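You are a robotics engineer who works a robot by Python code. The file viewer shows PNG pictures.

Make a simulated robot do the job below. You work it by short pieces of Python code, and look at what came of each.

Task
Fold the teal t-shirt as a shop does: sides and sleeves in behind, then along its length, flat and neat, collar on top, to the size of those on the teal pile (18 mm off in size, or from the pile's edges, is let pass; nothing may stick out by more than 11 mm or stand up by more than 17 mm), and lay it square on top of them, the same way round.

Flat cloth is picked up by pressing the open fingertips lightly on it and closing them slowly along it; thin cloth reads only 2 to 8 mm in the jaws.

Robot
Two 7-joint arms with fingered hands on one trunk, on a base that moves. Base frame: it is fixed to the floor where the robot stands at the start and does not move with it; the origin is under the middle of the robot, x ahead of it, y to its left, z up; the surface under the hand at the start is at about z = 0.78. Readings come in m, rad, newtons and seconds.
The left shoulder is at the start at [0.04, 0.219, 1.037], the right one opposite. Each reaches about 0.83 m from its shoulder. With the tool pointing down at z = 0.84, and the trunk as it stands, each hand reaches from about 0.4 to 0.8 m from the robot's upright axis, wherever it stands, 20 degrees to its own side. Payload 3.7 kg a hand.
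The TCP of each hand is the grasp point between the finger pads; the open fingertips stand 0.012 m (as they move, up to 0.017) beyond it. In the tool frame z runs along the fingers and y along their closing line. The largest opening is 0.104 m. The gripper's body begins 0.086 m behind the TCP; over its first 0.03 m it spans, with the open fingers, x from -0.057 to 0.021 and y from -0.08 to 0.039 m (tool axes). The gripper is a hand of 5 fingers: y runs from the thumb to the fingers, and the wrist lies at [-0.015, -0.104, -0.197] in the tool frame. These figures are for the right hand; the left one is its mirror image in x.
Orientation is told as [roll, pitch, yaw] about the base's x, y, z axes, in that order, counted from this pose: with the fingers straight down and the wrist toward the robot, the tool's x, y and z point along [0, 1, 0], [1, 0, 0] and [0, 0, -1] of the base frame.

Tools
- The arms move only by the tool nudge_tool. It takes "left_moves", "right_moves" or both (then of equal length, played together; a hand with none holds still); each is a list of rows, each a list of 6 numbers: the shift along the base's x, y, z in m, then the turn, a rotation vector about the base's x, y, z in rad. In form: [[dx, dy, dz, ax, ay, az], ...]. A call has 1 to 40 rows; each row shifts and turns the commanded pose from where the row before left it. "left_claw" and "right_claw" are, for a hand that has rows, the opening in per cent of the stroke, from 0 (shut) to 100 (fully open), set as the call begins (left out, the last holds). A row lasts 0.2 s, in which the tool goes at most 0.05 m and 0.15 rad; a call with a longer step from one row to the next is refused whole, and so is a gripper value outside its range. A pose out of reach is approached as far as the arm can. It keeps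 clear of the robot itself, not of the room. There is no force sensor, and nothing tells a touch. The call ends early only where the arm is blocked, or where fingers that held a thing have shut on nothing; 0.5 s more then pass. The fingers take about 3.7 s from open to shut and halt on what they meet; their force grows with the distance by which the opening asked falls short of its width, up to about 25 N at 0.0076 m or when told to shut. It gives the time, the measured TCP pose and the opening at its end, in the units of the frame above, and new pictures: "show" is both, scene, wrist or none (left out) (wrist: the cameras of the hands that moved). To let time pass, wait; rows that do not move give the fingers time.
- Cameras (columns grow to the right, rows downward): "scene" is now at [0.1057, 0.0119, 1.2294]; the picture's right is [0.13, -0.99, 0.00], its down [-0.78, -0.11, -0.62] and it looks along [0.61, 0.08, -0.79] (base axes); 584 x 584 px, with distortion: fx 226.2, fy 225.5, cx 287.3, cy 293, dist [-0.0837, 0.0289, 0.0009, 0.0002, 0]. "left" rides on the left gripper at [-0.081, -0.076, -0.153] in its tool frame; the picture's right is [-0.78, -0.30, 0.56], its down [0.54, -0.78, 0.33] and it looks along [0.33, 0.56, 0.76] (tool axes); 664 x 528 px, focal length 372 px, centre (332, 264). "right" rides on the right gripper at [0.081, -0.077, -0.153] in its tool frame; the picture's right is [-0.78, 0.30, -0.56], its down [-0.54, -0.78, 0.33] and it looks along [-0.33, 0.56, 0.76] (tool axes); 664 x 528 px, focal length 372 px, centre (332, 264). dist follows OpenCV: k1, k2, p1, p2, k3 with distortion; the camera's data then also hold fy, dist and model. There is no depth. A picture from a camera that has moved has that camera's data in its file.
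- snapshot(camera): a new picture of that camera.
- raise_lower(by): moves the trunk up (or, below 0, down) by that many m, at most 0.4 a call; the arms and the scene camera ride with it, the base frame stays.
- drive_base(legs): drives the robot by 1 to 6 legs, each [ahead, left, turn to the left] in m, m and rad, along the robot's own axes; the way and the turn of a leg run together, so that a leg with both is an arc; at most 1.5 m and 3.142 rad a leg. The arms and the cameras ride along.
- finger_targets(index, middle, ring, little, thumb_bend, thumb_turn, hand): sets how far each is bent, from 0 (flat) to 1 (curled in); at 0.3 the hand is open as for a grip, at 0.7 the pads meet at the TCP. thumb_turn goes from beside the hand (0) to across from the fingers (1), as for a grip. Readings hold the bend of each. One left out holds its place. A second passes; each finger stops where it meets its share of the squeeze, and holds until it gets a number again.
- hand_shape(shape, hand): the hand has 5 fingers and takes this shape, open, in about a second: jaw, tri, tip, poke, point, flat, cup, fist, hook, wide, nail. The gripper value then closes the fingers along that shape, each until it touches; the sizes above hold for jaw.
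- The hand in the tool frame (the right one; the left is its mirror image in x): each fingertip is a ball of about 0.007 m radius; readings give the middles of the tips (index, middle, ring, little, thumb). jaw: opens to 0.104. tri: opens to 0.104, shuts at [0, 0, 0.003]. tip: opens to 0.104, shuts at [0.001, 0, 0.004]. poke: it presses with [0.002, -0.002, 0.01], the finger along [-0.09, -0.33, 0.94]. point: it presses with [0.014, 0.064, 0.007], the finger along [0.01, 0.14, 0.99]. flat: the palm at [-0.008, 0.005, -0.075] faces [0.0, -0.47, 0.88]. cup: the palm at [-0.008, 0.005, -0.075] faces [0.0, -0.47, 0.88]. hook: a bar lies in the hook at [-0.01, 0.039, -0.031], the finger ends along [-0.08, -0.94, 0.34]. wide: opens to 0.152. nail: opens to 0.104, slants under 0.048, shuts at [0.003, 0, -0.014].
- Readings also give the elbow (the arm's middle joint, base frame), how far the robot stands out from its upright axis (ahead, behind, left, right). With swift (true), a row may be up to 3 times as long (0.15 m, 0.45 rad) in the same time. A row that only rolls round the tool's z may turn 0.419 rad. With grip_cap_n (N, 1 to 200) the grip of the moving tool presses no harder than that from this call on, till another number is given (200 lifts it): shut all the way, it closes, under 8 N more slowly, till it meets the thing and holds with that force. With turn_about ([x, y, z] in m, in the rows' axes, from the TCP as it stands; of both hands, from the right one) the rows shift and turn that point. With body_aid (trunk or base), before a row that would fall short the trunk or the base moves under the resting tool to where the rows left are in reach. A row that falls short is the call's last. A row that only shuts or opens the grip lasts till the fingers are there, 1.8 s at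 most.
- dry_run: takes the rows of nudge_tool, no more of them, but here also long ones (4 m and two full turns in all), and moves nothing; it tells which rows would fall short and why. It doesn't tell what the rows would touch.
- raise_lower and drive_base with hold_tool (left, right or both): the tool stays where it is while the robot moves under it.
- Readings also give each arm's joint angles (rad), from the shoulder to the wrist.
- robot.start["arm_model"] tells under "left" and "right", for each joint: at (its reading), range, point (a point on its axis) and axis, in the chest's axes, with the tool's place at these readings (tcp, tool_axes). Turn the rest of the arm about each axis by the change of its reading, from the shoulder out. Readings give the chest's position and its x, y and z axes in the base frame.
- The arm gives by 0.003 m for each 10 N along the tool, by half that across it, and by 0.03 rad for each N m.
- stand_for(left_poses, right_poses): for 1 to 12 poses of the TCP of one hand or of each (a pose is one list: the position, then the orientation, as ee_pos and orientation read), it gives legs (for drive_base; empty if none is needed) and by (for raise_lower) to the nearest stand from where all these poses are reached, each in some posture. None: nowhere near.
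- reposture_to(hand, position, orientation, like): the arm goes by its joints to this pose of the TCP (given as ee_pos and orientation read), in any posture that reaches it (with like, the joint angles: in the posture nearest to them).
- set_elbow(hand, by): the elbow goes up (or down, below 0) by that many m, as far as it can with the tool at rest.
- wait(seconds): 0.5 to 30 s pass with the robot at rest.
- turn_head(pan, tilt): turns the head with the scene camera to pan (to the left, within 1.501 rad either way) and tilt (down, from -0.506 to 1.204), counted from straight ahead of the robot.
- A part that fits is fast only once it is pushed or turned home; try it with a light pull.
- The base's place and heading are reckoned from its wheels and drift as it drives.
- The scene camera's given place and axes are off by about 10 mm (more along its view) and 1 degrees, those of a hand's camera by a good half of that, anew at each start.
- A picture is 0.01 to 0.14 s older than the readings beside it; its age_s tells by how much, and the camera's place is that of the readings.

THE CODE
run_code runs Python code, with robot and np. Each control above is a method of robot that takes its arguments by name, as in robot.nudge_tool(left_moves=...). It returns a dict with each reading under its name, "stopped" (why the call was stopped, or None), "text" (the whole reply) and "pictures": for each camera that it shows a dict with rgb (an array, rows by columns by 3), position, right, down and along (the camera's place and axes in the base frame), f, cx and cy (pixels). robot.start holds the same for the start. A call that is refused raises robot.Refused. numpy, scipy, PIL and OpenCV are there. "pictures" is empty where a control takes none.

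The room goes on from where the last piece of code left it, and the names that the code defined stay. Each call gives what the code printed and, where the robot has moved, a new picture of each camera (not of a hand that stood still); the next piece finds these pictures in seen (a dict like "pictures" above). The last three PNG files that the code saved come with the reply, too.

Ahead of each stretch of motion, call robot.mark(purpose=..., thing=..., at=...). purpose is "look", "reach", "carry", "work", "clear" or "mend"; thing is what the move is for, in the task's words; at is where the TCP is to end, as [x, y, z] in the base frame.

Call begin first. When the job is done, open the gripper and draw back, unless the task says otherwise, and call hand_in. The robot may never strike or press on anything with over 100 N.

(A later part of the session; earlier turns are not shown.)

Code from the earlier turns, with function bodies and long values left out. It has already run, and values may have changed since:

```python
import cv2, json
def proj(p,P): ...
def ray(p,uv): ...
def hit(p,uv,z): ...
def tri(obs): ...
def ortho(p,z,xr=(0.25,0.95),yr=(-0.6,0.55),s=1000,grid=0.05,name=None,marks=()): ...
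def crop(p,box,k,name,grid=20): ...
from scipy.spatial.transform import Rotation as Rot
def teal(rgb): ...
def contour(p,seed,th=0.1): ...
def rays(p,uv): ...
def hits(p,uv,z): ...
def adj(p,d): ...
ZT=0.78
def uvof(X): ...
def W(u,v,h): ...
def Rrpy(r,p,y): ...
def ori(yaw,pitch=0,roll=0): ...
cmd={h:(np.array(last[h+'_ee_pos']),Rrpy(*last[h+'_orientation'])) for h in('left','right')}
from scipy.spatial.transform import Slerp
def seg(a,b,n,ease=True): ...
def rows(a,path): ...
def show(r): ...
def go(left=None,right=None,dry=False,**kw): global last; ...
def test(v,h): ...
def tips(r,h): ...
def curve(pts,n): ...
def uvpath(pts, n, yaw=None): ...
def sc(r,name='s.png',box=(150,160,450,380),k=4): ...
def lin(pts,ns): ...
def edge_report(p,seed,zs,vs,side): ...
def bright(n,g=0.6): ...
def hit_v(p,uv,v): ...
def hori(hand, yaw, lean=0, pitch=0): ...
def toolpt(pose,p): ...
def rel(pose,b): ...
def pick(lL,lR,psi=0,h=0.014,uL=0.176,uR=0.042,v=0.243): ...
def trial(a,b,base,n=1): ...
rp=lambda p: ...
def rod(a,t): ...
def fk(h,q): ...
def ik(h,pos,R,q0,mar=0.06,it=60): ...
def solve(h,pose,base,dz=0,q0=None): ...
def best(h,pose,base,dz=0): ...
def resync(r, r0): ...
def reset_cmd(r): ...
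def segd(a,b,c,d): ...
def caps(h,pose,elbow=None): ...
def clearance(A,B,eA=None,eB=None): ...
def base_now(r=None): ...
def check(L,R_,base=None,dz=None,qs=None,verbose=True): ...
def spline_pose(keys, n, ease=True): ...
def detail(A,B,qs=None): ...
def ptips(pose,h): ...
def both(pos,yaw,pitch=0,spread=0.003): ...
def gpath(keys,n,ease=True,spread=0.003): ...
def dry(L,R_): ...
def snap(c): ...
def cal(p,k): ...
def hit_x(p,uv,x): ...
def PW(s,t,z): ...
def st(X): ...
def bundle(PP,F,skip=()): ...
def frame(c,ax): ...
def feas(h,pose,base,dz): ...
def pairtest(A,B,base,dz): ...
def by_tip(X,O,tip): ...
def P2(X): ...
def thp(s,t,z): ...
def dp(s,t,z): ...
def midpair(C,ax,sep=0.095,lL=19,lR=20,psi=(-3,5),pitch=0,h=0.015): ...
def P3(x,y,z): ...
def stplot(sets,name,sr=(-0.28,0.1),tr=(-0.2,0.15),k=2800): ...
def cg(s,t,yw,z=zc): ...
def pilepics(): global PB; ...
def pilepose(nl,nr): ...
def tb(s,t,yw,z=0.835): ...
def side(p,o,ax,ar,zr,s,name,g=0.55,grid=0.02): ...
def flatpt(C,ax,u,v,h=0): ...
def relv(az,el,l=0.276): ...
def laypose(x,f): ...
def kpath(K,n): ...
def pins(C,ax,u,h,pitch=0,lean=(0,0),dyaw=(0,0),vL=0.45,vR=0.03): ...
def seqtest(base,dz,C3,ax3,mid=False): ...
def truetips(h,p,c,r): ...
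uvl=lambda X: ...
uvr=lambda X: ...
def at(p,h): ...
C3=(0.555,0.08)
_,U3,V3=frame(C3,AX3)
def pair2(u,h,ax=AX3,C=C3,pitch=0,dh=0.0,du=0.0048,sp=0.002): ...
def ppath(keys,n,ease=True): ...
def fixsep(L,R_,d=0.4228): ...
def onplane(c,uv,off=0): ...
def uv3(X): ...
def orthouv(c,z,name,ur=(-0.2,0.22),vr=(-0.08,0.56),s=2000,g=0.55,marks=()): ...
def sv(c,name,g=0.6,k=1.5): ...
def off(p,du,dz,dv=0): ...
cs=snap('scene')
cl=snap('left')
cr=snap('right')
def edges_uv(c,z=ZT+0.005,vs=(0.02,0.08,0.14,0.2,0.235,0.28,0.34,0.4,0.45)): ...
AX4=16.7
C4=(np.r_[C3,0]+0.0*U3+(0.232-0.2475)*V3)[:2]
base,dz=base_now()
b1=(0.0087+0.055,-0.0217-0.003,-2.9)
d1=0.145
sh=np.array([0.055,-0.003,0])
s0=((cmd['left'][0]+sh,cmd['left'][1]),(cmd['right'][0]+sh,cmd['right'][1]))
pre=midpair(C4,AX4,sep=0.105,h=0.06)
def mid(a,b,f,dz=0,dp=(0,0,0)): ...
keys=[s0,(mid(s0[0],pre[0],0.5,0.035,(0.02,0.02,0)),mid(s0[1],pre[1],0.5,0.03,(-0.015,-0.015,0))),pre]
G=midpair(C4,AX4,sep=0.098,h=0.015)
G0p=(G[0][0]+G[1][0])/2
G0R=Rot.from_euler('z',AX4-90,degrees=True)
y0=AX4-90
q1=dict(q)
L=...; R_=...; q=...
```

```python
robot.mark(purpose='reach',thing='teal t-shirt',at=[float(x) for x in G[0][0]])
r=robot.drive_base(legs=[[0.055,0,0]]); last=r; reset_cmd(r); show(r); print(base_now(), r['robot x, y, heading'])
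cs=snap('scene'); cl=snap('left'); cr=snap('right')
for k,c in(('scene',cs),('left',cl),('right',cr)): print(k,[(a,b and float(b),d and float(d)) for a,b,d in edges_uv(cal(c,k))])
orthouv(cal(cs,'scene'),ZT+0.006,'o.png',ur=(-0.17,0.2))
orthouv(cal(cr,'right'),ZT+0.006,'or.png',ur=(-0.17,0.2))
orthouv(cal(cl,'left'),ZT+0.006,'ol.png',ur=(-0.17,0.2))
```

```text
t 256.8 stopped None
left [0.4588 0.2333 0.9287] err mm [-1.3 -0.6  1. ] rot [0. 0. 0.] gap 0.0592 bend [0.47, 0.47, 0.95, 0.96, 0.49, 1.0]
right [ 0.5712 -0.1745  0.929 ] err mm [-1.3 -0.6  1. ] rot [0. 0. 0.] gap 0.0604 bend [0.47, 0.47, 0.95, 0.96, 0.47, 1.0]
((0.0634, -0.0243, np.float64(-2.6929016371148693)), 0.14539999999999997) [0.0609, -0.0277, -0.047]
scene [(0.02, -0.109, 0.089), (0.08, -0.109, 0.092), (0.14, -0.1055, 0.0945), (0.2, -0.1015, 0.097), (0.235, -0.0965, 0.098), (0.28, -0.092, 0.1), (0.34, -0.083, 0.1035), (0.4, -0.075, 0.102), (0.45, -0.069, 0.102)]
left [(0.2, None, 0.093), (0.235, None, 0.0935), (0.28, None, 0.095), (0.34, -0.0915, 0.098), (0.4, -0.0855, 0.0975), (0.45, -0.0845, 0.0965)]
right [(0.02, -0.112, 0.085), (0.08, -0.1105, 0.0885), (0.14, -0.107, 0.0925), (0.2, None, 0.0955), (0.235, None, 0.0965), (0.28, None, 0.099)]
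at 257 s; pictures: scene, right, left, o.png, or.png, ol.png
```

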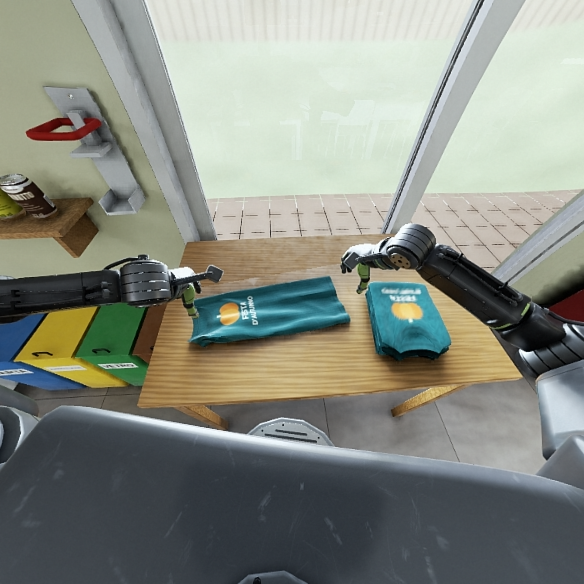

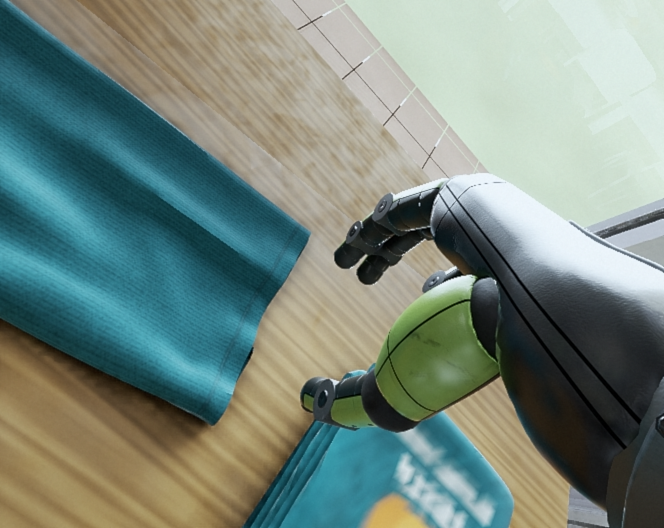

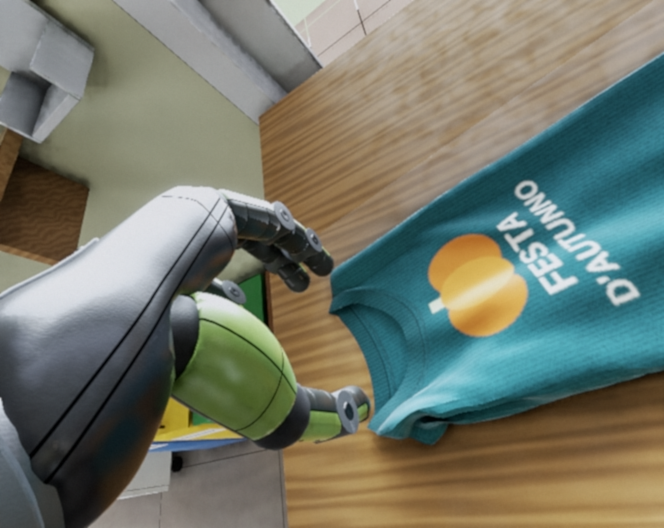

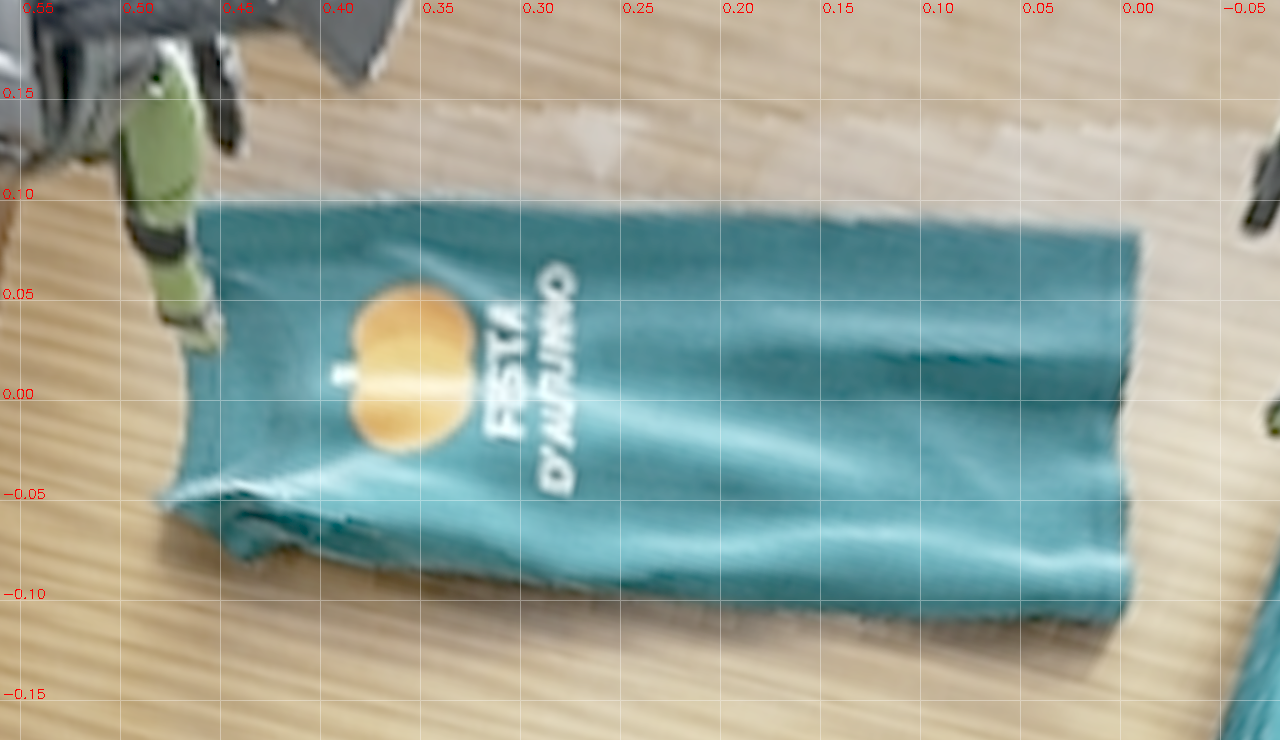

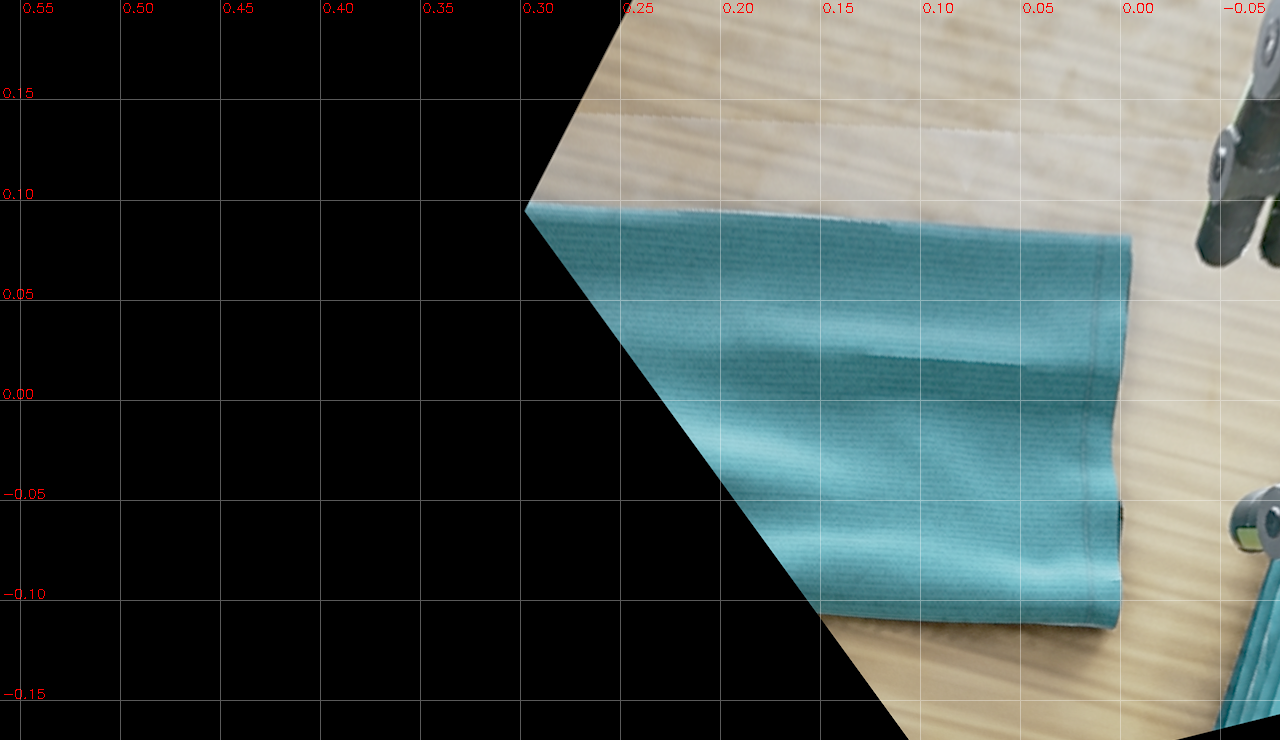

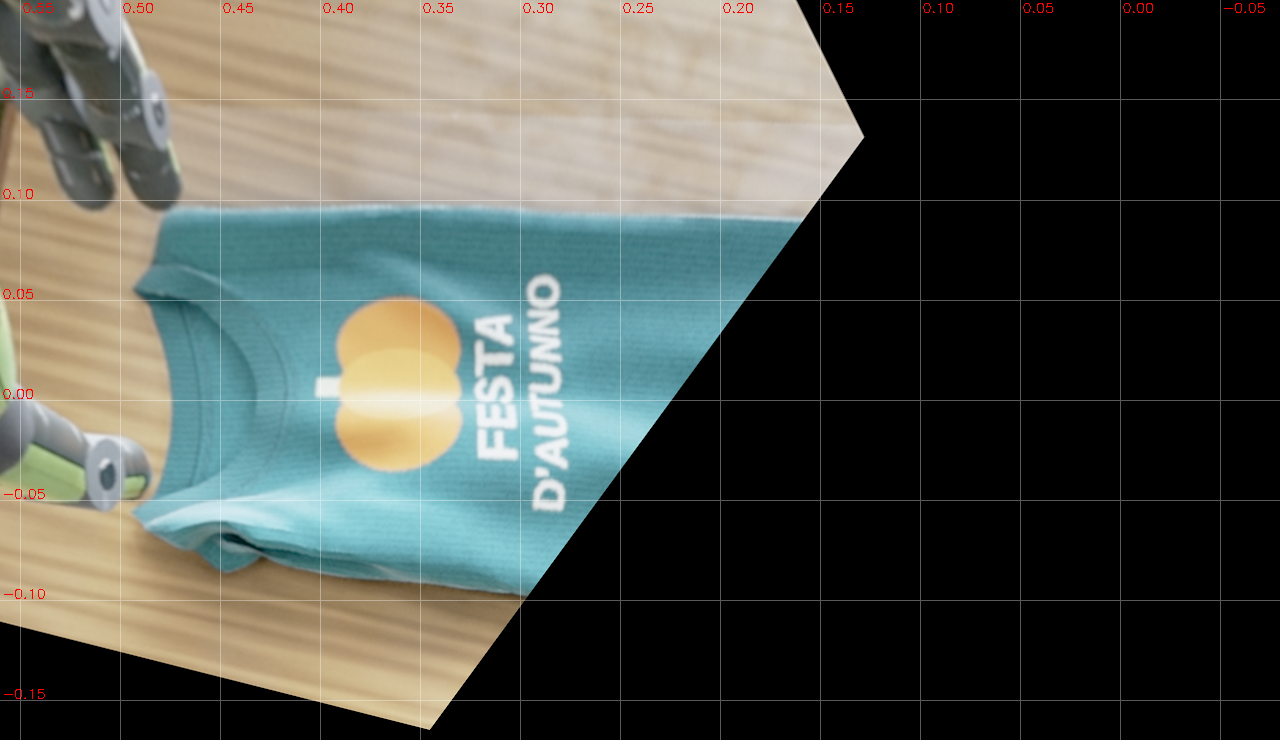

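```python
AX4=17.7
C4=(np.r_[C3,0]-0.002*U3+(0.233-0.2475)*V3)[:2]
s0=(cmd['left'],cmd['right'])
pre=midpair(C4,AX4,sep=0.102,h=0.05)
keys=[s0,(mid(s0[0],pre[0],0.5,0.035,(0.02,0.02,0)),mid(s0[1],pre[1],0.5,0.03,(-0.015,-0.015,0))),pre]
L,R_=ppath(keys,20)
o,q=check(L,R_); t=dry(L,R_); print(t)
if t.startswith('every row'):
    robot.mark(purpose='reach',thing='teal t-shirt',at=[float(x) for x in pre[0][0]])
    r=go(L,R_)
    cs=snap('scene'); cl=snap('left'); cr=snap('right')
    print(r['left_elbow'],r['right_elbow'],r['left_joint angles'],r['right_joint angles'])
```

```text
[(0, 0, 205), (0, 0, 194), (0, 0, 182), (0, 0, 169), (0, 0, 156), (0, 0, 143), (0, 0, 131), (0, 0, 118), (0, 0, 106), (0, 0, 94), (0, 0, 82), (0, 0, 70), (0, 0, 60), (0, 0, 50), (0, 0, 42), (0, 0, 35), (0, 0, 30), (0, 0, 26), (0, 0, 24), (0, 0, 23)]
every row is in reach
t 261.3 stopped None
left [0.6047 0.0803 0.8308] err mm [-2.  -0.9  0.8] rot [-0.003  0.003  0.001] gap 0.0592 bend [0.47, 0.47, 0.95, 0.96, 0.49, 1.0]
right [0.5073 0.0496 0.8313] err mm [-2.2 -0.6  1.3] rot [-0.005 -0.002 -0.001] gap 0.0604 bend [0.47, 0.47, 0.95, 0.96, 0.47, 1.0]
[0.3899, 0.3129, 1.0848] [0.359, -0.177, 1.026] [1.215, 0.497, -1.445, 0.916, 2.086, -1.189, -0.958] [1.037, -0.195, -1.583, 1.375, 0.447, -2.009, 2.691]
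at 261 s; pictures: scene, right, left
```

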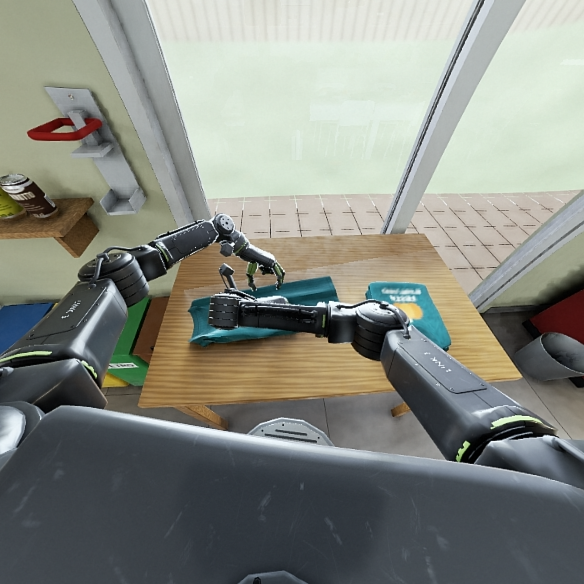

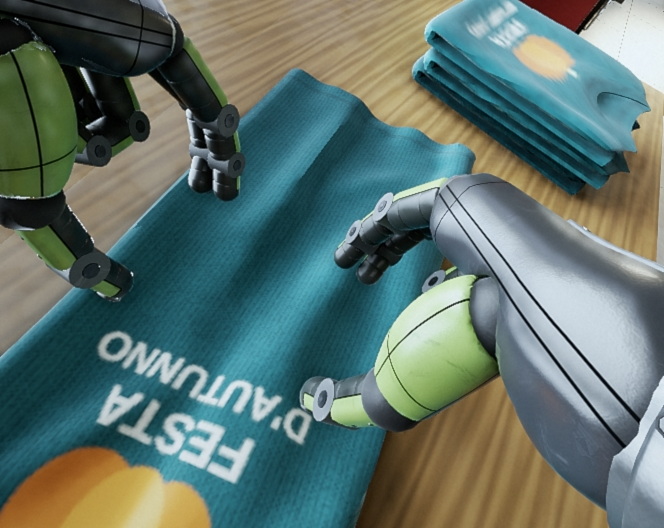

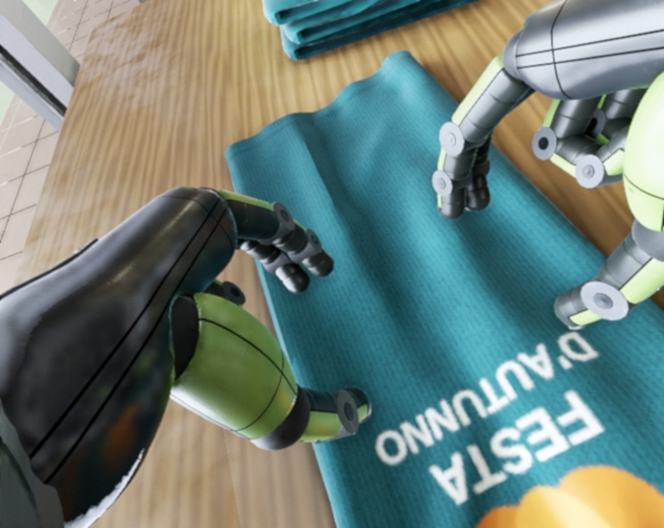

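```python
CL,CR=cal(cl,'left'),cal(cr,'right')
pts={'Li':((320,263),(226,187)),'Lm':((295,279),(200,180)),'Lt':((354,404),(117,285)),'Ri':((452,205),(346,257)),'Rm':((478,198),(370,273)),'Rt':((570,310),(315,392)),
     'O':((392,447),(116,347)),'D':((581,348),(293,425)),'hemF':((224,152),(296,68))}
for k,(a,b) in pts.items():
    X,e=tri([(CL,a),(CR,b)]); print(k,uv3(X).round(4),round(X[2]-ZT,4),np.round(e,4))
for h in('left','right'):
    T=tips(r,h)[[0,1,4]]; print(h,uv3(T).round(4).tolist(),(T[:,2]-ZT).round(4))
for k,c in(('left',cl),('right',cr)): print(k,[(a,b and float(b),d and float(d)) for a,b,d in edges_uv(cal(c,k))])
orthouv(CR,ZT+0.006,'or.png',ur=(-0.17,0.2))
orthouv(CL,ZT+0.006,'ol.png',ur=(-0.17,0.2))
```

```text
Li [0.0335 0.1928] 0.0623 [0.0027 0.0027]
Lm [0.0504 0.1897] 0.0547 [0.0024 0.0024]
Lt [0.0465 0.2641] 0.0599 [0.0035 0.0035]
Ri [-0.0389  0.2035] 0.0676 [0.0016 0.0016]
Rm [-0.0537  0.2035] 0.063 [0.002 0.002]
Rt [-0.0484  0.2719] 0.0666 [0.003 0.003]
O [0.0418 0.2816] 0.0309 [0.0037 0.0037]
D [-0.0463  0.2845] 0.0552 [0.0028 0.0028]
hemF [ 0.0753 -0.0268] -0.0002 [0.0029 0.0029]
left [[0.0336, 0.195], [0.0506, 0.1929], [0.05, 0.2683]] [0.0503 0.0445 0.048 ]
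right [[-0.0439, 0.1976], [-0.0609, 0.1982], [-0.0565, 0.2731]] [0.0508 0.044  0.0481]
left [(0.02, -0.127, 0.076), (0.08, -0.1205, 0.0875), (0.14, -0.117, 0.082), (0.2, -0.1145, 0.0845), (0.235, -0.113, 0.078), (0.28, -0.1125, 0.0855), (0.34, None, -0.0505)]
right [(0.02, -0.134, 0.0785), (0.08, -0.14, 0.082), (0.14, -0.116, 0.0855), (0.2, -0.087, 0.0895), (0.235, -0.1275, 0.137), (0.28, -0.101, 0.0925), (0.34, 0.0495, None)]
at 261 s; pictures: or.png, ol.png
```

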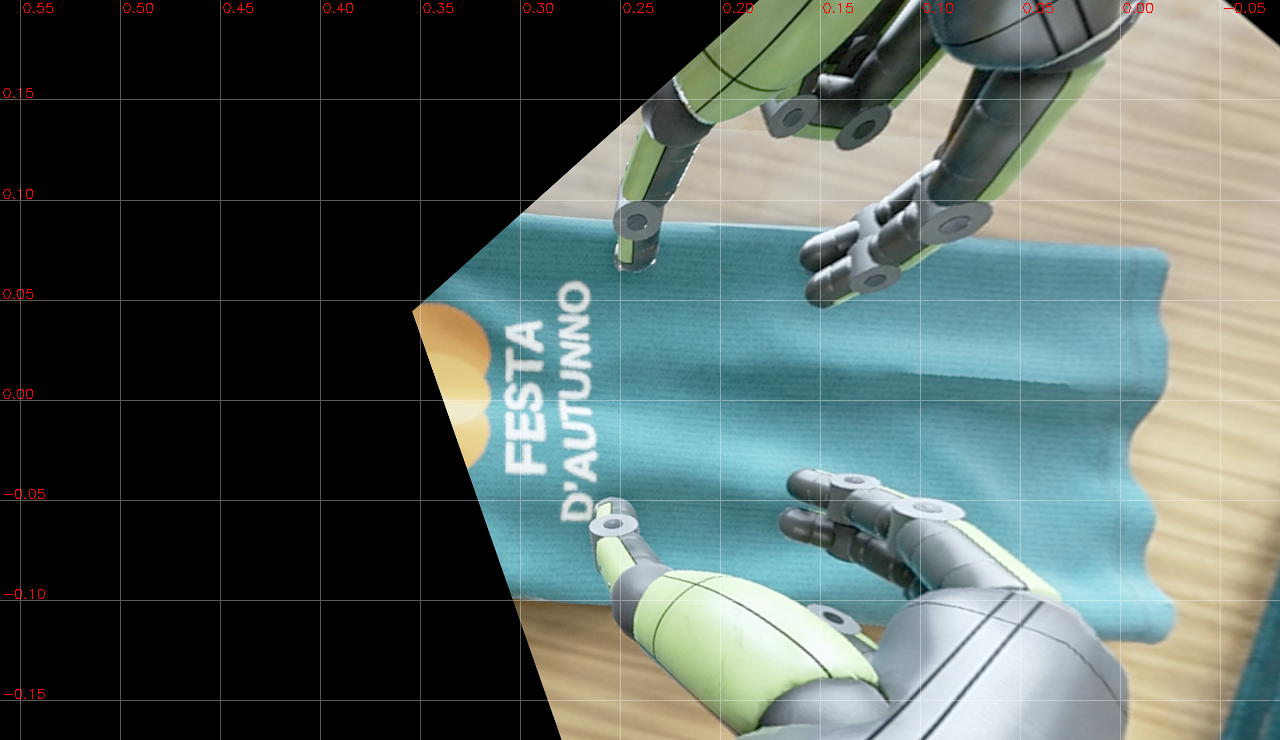

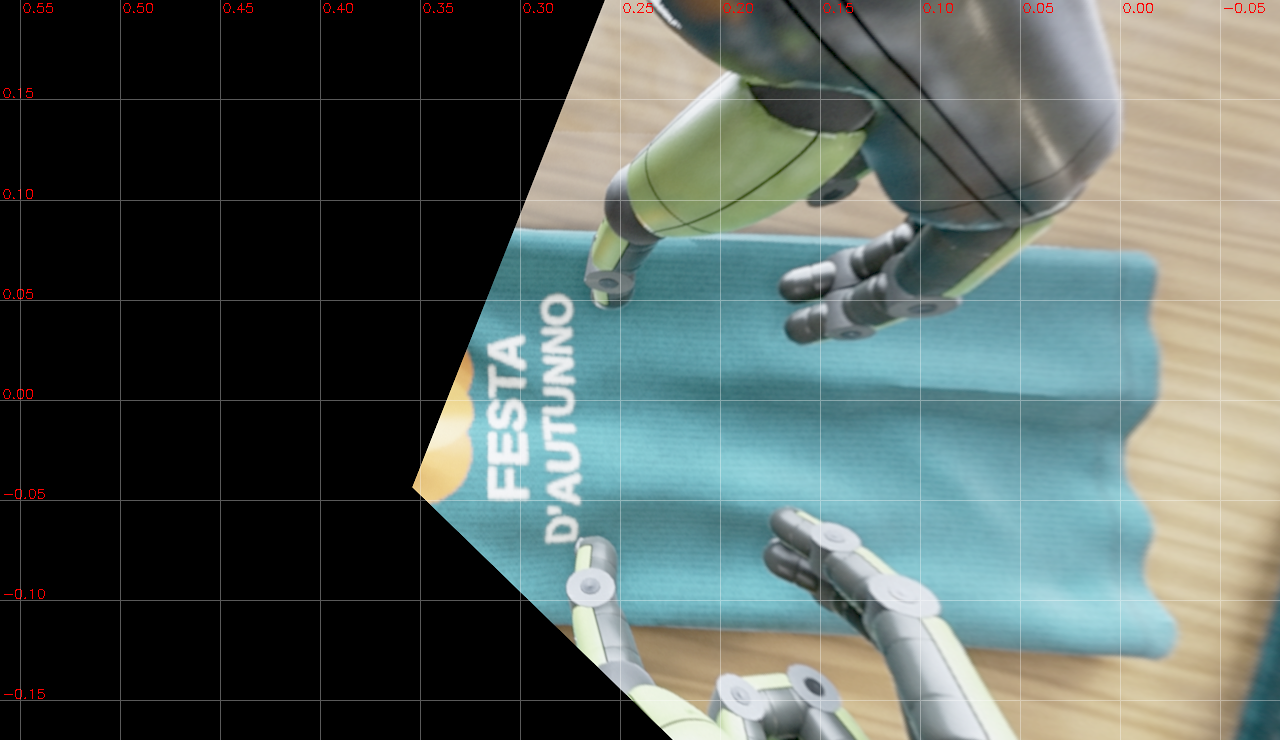

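```python
TP58={'left':{0:(320,263),1:(295,279),4:(354,404)},'right':{0:(346,257),1:(370,273),4:(315,392)}}
def truetips58(h,p,c,r):
    T=tips(r,h); return np.array([c['position']+np.linalg.norm(T[i]-p['position'])*ray(c,uv) for i,uv in TP58[h].items()]),T[[0,1,4]]
for h,p,c in(('left',cl,CL),('right',cr,CR)):
    a,b=truetips58(h,p,c,r); print(h,'cam world',uv3(a).round(4).tolist(),(a[:,2]-ZT).round(4),'reckoned',uv3(b).round(4).tolist(),(b[:,2]-ZT).round(4))
    for nm,px in(('O',pts['O']),('D',pts['D'])):
        print('  ',nm,uv3(hit(c,px[0 if h=='left' else 1],ZT+0.008)).round(4))
S=cal(cs,'scene')
crop(cs,(200,225,350,345),8,'a.png'); bright('a.png',0.6)
print(proj(S,tips(r,'left')[[0,1,4]]).round(1))
```

```text
left cam world [[0.0343, 0.1902], [0.0515, 0.1881], [0.0484, 0.265]] [0.0539 0.0482 0.0494] reckoned [[0.0336, 0.195], [0.0506, 0.1929], [0.05, 0.2683]] [0.0503 0.0445 0.048 ]
   O [0.0445 0.2824]
   D [-0.0657  0.2812]
right cam world [[-0.0401, 0.1906], [-0.0567, 0.1895], [-0.0514, 0.2637]] [0.0524 0.0466 0.0479] reckoned [[-0.0439, 0.1976], [-0.0609, 0.1982], [-0.0565, 0.2731]] [0.0508 0.044  0.0481]
   O [0.0498 0.2739]
   D [-0.0518  0.2731]
[[276.8 289.8]
 [276.2 286.8]
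 [252.8 291. ]]
at 261 s; pictures: a.png
```

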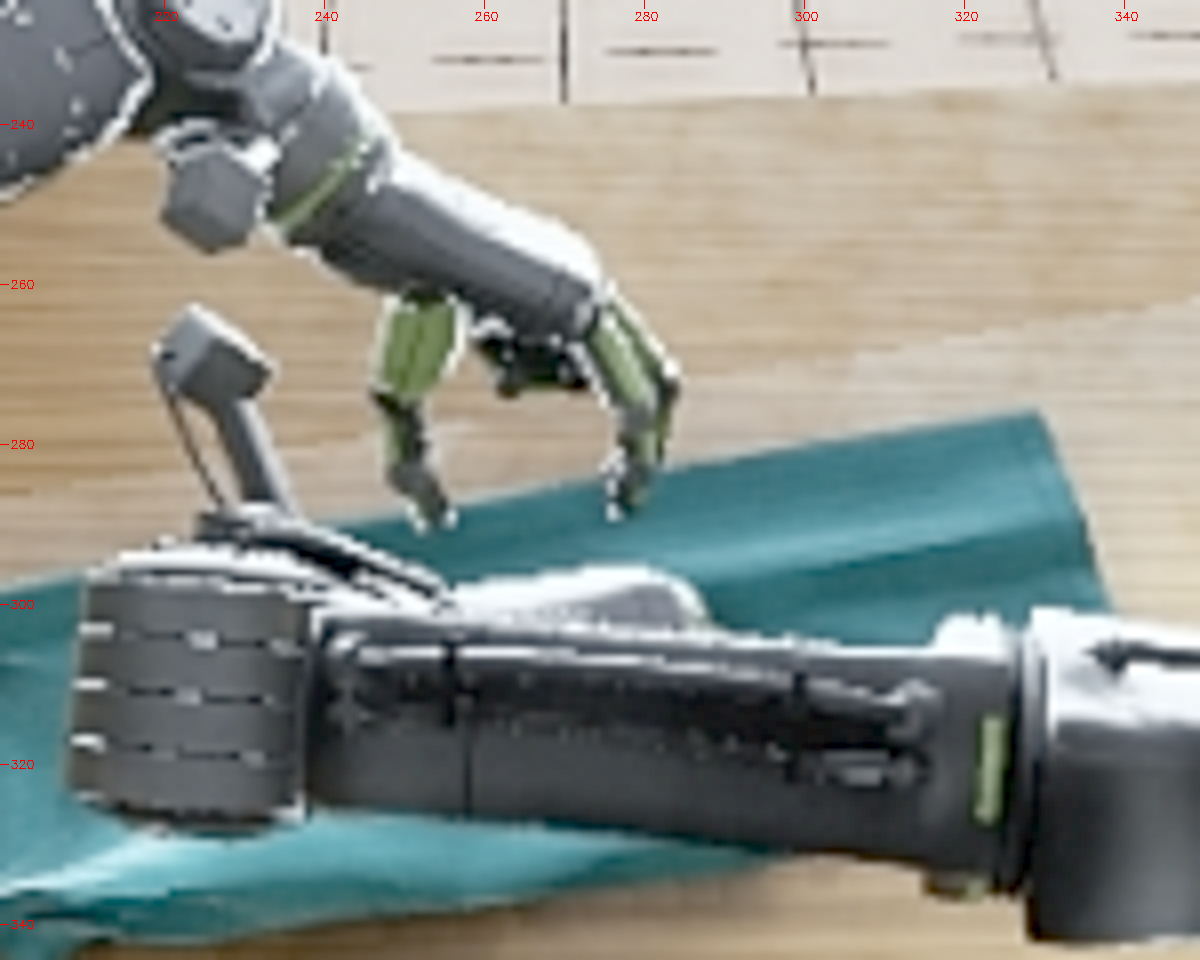

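```python
C4=(np.r_[C3,0]-0.010*U3+(0.232-0.2475)*V3)[:2]
A,B=midpair(C4,AX4,sep=0.098,h=0.0145,pitch=-2.5)
A=off(A,0,0,0.002); B=off(B,0,0,-0.002)
keys=[(cmd['left'],cmd['right']),(off(A,0.001,0.016),off(B,0.001,0.016)),(A,B)]
L,R_=ppath(keys,7)
o,q=check(L,R_); t=dry(L,R_); print(t)
if t.startswith('every row'):
    robot.mark(purpose='reach',thing='teal t-shirt',at=[float(x) for x in A[0]])
    r=go(L,R_)
    for h in('left','right'): print(h,(tips(r,h)[[0,1,4]][:,2]-ZT).round(4))
```

```text
[(0, 0, 22), (0, 0, 21), (0, 0, 20), (0, 0, 20), (0, 0, 20), (0, 0, 20), (0, 0, 20)]
every row is in reach
t 263.2 stopped None
left [0.5953 0.0779 0.7966] err mm [-1.6 -0.9  2.1] rot [ 0.001 -0.004  0.   ] gap 0.0592 bend [0.47, 0.47, 0.95, 0.96, 0.48, 1.0]
right [0.503  0.0451 0.797 ] err mm [-1.9 -0.1  2.5] rot [-0.001  0.001 -0.001] gap 0.0604 bend [0.47, 0.47, 0.95, 0.96, 0.47, 0.99]
left [0.0176 0.0119 0.0123]
right [0.018  0.0121 0.0123]
at 263 s; pictures: scene, right, left
```

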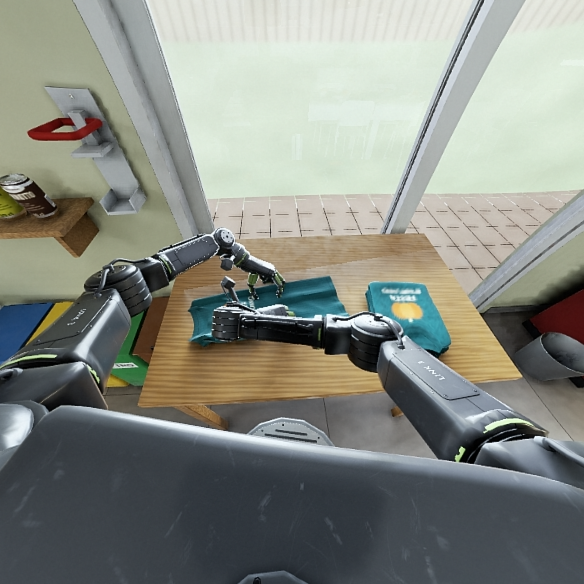

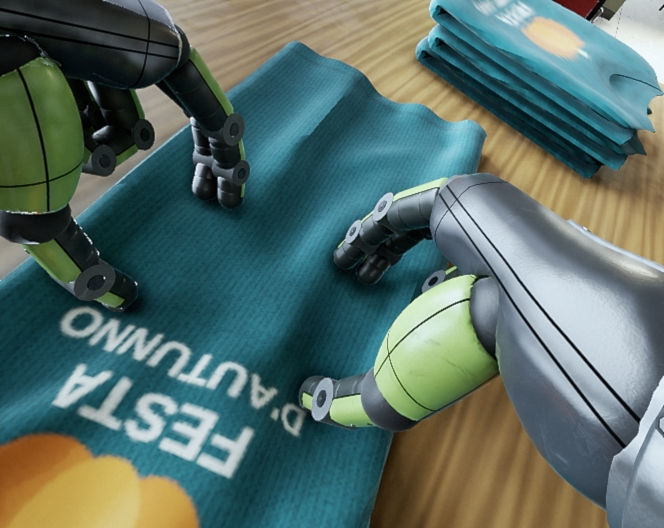

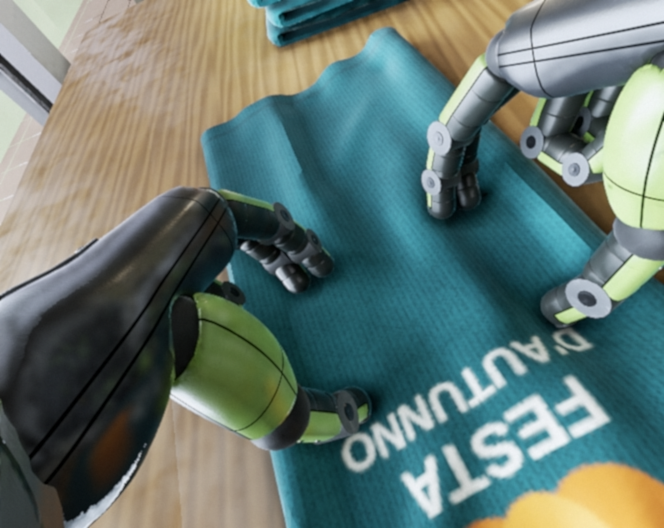

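```python
cl=snap('left'); cr=snap('right'); CL,CR=cal(cl,'left'),cal(cr,'right')
orthouv(CR,ZT+0.008,'or.png',ur=(-0.14,0.12),vr=(-0.05,0.38),s=2600)
orthouv(CL,ZT+0.008,'ol.png',ur=(-0.14,0.12),vr=(-0.05,0.38),s=2600)
```

```text
at 263 s; pictures: or.png, ol.png
```

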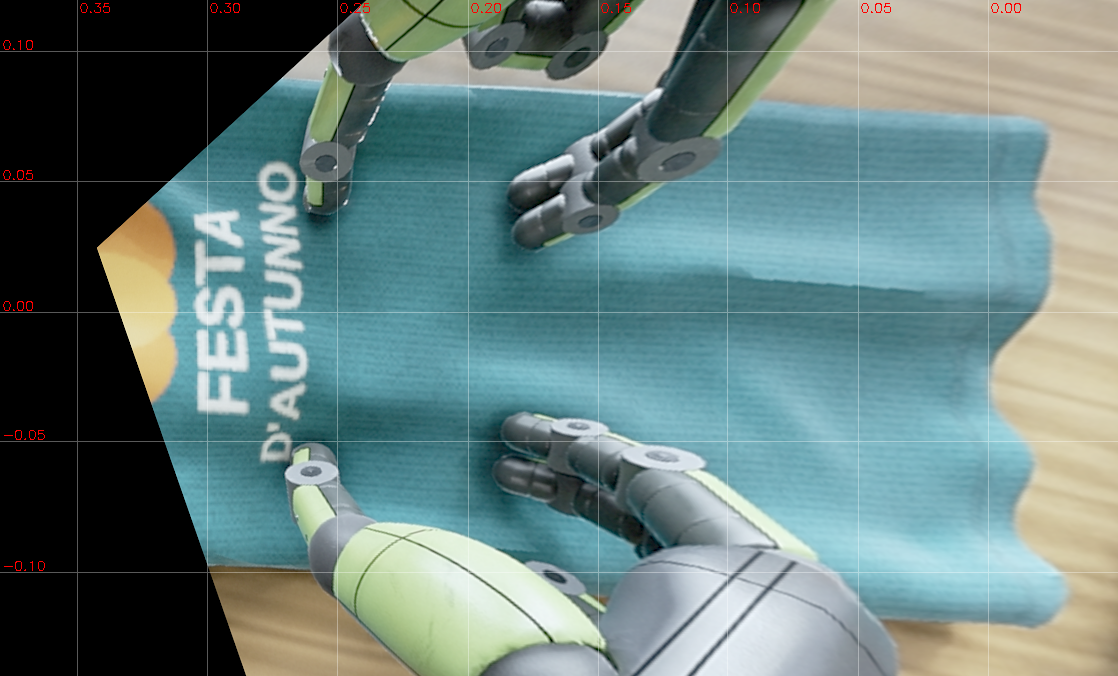

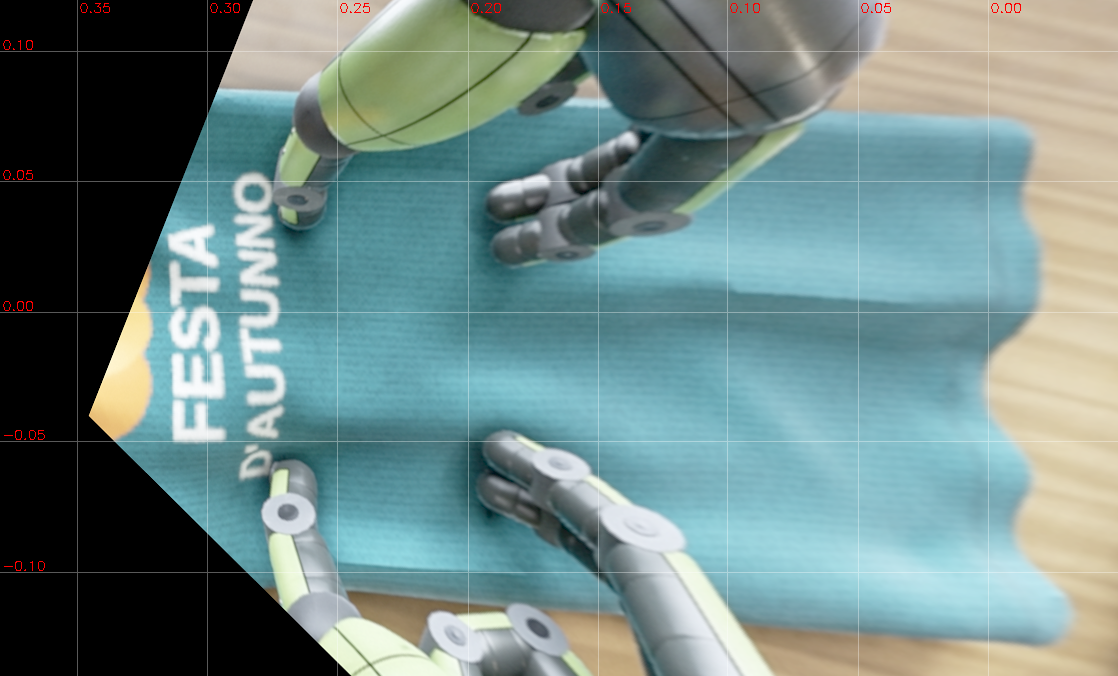

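```python
robot.mark(purpose='reach',thing='teal t-shirt',at=[float(x) for x in A[0]])
r=go([cmd['left']]*12,[cmd['right']]*12,left_claw=0,right_claw=0)
for h in('left','right'): print(h,(tips(r,h)[[0,1,4]][:,2]-ZT).round(4),np.array(r[h+'_fingertips'])[[0,1,4]].tolist())
```

```text
t 268.3 stopped None
left [0.5952 0.0778 0.7977] err mm [-1.7 -1.   3.2] rot [-0.003 -0.002  0.   ] gap 0.0 bend [0.71, 0.72, 1.0, 1.0, 0.62, 1.0]
right [0.5037 0.0451 0.7977] err mm [-1.2 -0.1  3.2] rot [-0.001 -0.    -0.001] gap 0.0 bend [0.69, 0.71, 1.0, 1.0, 0.68, 1.0]
left [0.0178 0.0126 0.0136] [[-0.0076, -0.002, 0.0024], [0.0092, -0.0023, 0.0021], [-0.0005, -0.0195, 0.0035]]
right [0.0172 0.0121 0.0141] [[0.0097, 0.003, 0.0042], [-0.0126, 0.0036, 0.0016], [0.0011, -0.0116, 0.0037]]
at 268 s; pictures: scene, right, left
```

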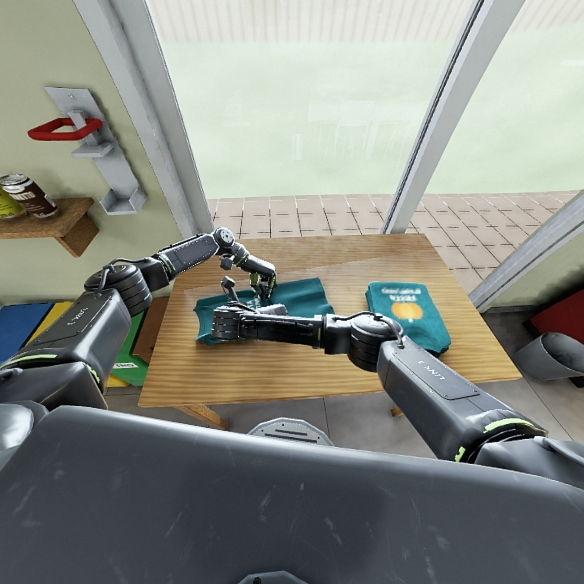

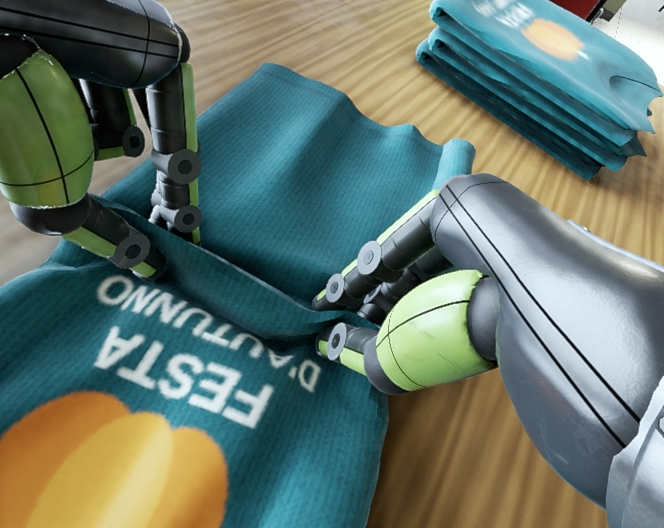

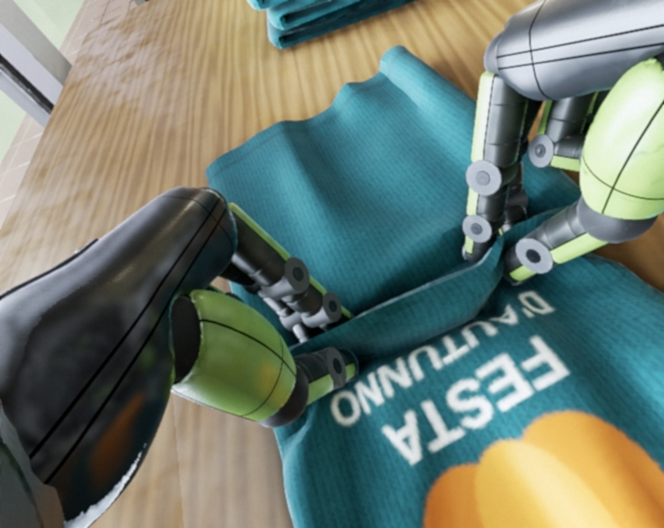

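```python
G0p=(cmd['left'][0]+cmd['right'][0])/2; y0=AX4-90; G0R=Rot.from_euler('z',y0,degrees=True)
GR={h:(G0R.inv().apply(cmd[h][0]-G0p),G0R.inv()*cmd[h][1]) for h in cmd}
print({h:GR[h][0].round(4) for h in GR})
L,R_=gpath([(G0p,y0,0),(G0p+[0,0,0.10],y0,0)],10,spread=0)
o,q=check(L,R_); t=dry(L,R_); print(t)
if t.startswith('every row'):
    robot.mark(purpose='work',thing='teal t-shirt (fold along its length)',at=[float(x) for x in L[-1][0]])
    r=go(L,R_)
    for h in('left','right'): print(h,np.array(r[h+'_fingertips'])[[0,1,4]].tolist())
    cs=snap('scene'); crop(cs,(170,220,370,370),6,'a.png'); bright('a.png',0.55)
```

```text
{'left': array([-0.002 ,  0.0489,  0.    ]), 'right': array([ 0.002 , -0.0489,  0.    ])}
[(0, 0, 20), (0, 0, 20), (0, 0, 20), (0, 0, 20), (0, 0, 20), (0, 0, 20), (0, 0, 20), (0, 0, 20), (0, 0, 20), (0, 0, 20)]
every row is in reach
t 270.7 stopped None
left [0.595  0.0777 0.8961] err mm [-1.9 -1.1  1.6] rot [-0.002 -0.002  0.   ] gap 0.0 bend [0.71, 0.72, 1.0, 1.0, 0.62, 1.0]
right [0.5035 0.0449 0.896 ] err mm [-1.4 -0.3  1.5] rot [-0.001  0.001  0.001] gap 0.0 bend [0.69, 0.71, 1.0, 1.0, 0.68, 1.0]
left [[-0.0076, -0.002, 0.0024], [0.0092, -0.0023, 0.0021], [-0.0005, -0.0195, 0.0035]]
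right [[0.0097, 0.003, 0.0042], [-0.0127, 0.0036, 0.0011], [0.0011, -0.0116, 0.0037]]
at 271 s; pictures: scene, right, left, a.png
```

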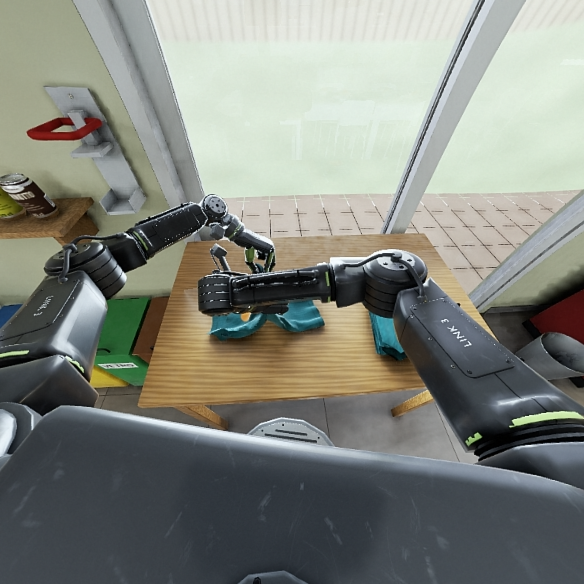

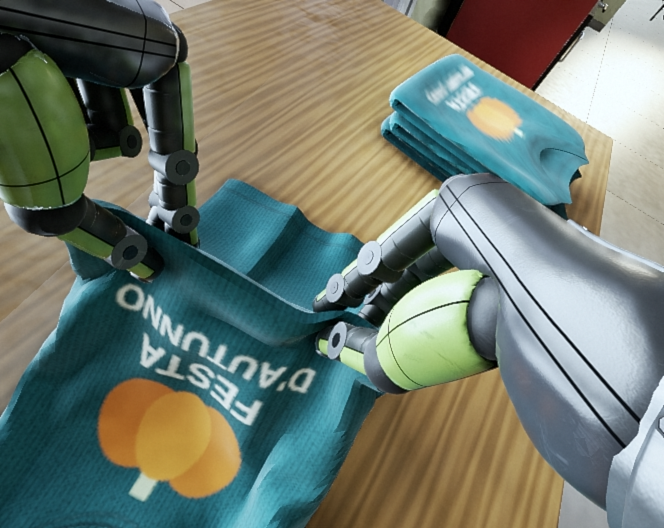

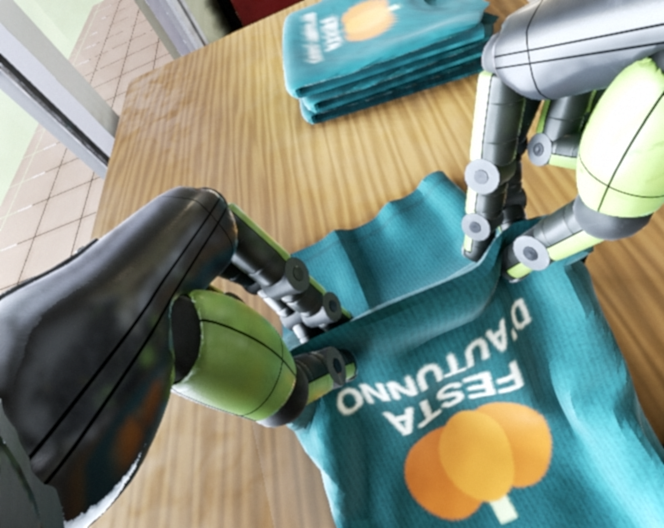

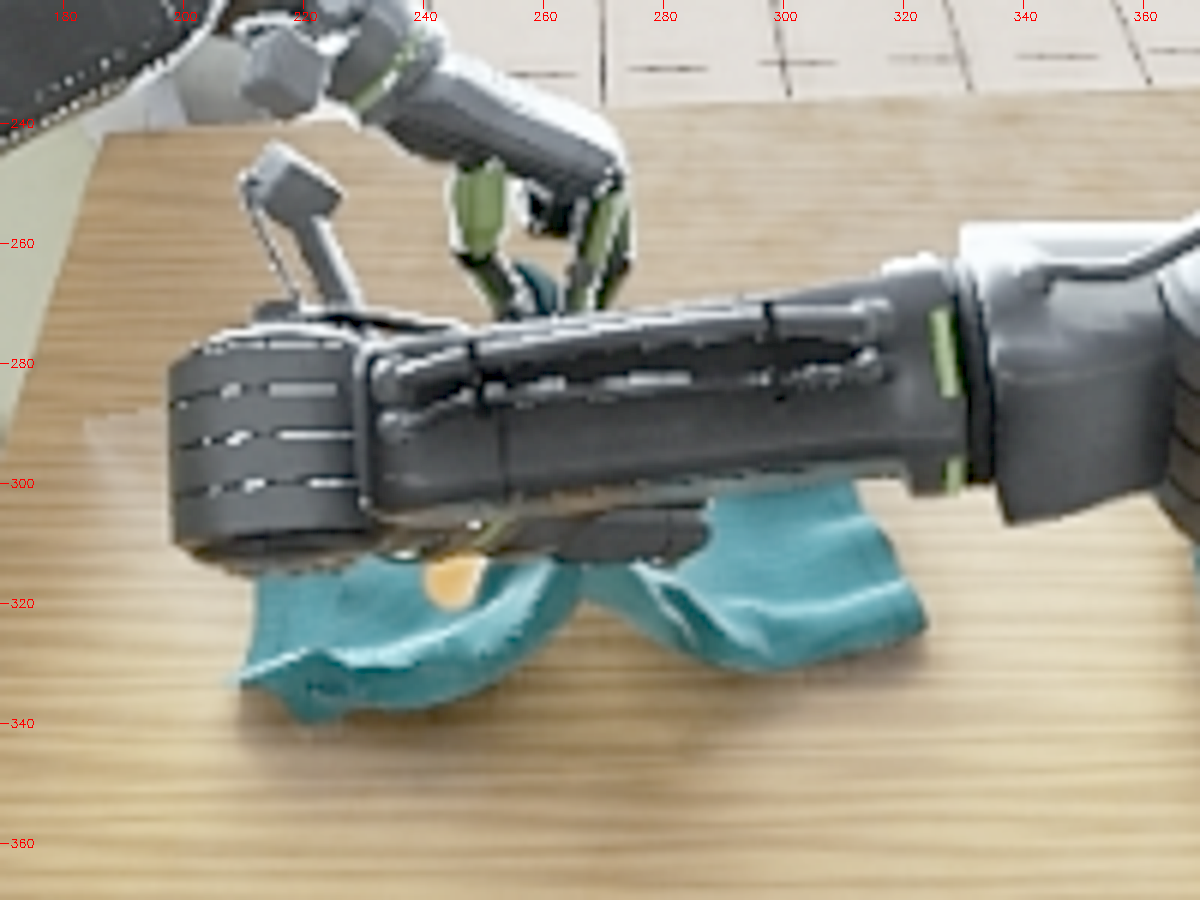

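```python
p1=G0p+[0,0,0.10]
L1,R1=gpath([(p1,y0,0),(G0p+[0,0,0.26],y0,0)],14,spread=0)
L2,R2=gpath([(G0p+[0,0,0.26],y0,0),(np.array([0.50,0.01,1.08]),-38,8),(np.array([0.40,-0.09,1.09]),5,20)],24,spread=0)
L=L1+L2; R_=R1+R2
o,q=check(L,R_); t=dry(L,R_); print(t)
if t.startswith('every row'):
    robot.mark(purpose='carry',thing='teal t-shirt',at=[float(x) for x in L[-1][0]])
    r=go(L,R_)
    for h in('left','right'): print(h,np.array(r[h+'_fingertips'])[[0,1,4]].tolist())
    cs=snap('scene'); sv(cs,'s.png',k=2)
```

```text
[(0, 0, 20), (0, 0, 20), (0, 0, 20), (0, 0, 20), (0, 0, 20), (0, 0, 20), (0, 0, 20), (0, 0, 20), (0, 0, 20), (0, 0, 20), (0, 0, 20), (0, 0, 20), (0, 0, 20), (0, 0, 20), (0, 0, 20), (0, 0, 20), (0, 0, 20), (0, 0, 20), (0, 0, 20), (0, 0, 20), (0, 0, 20), (0, 0, 20), (0, 0, 20), (0, 0, 20), (0, 0, 20), (0, 0, 20), (0, 0, 20), (0, 0, 20), (0, 0, 20), (0, 0, 20), (0, 0, 20), (0, 0, 20), (0, 0, 20), (0, 0, 20), (0, 0, 20), (0, 0, 20), (0, 0, 20), (0, 0, 20)]
every row is in reach
t 279.8 stopped None
left [ 0.3919 -0.0425  1.092 ] err mm [-2.  -1.1  1.3] rot [ 0.004 -0.003 -0.001] gap 0.0 bend [0.71, 0.72, 1.0, 1.0, 0.62, 1.0]
right [ 0.4042 -0.1388  1.0909] err mm [-1.9 -0.2  1.6] rot [ 0.003 -0.002 -0.005] gap 0.0 bend [0.69, 0.72, 1.0, 1.0, 0.68, 1.0]
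left [[-0.0076, -0.002, 0.0024], [0.0087, -0.0006, 0.004], [0.0038, -0.02, 0.0027]]
right [[0.0097, 0.003, 0.0042], [-0.0125, 0.0014, 0.0009], [0.0024, -0.012, 0.0039]]
at 280 s; pictures: scene, right, left, s.png
```

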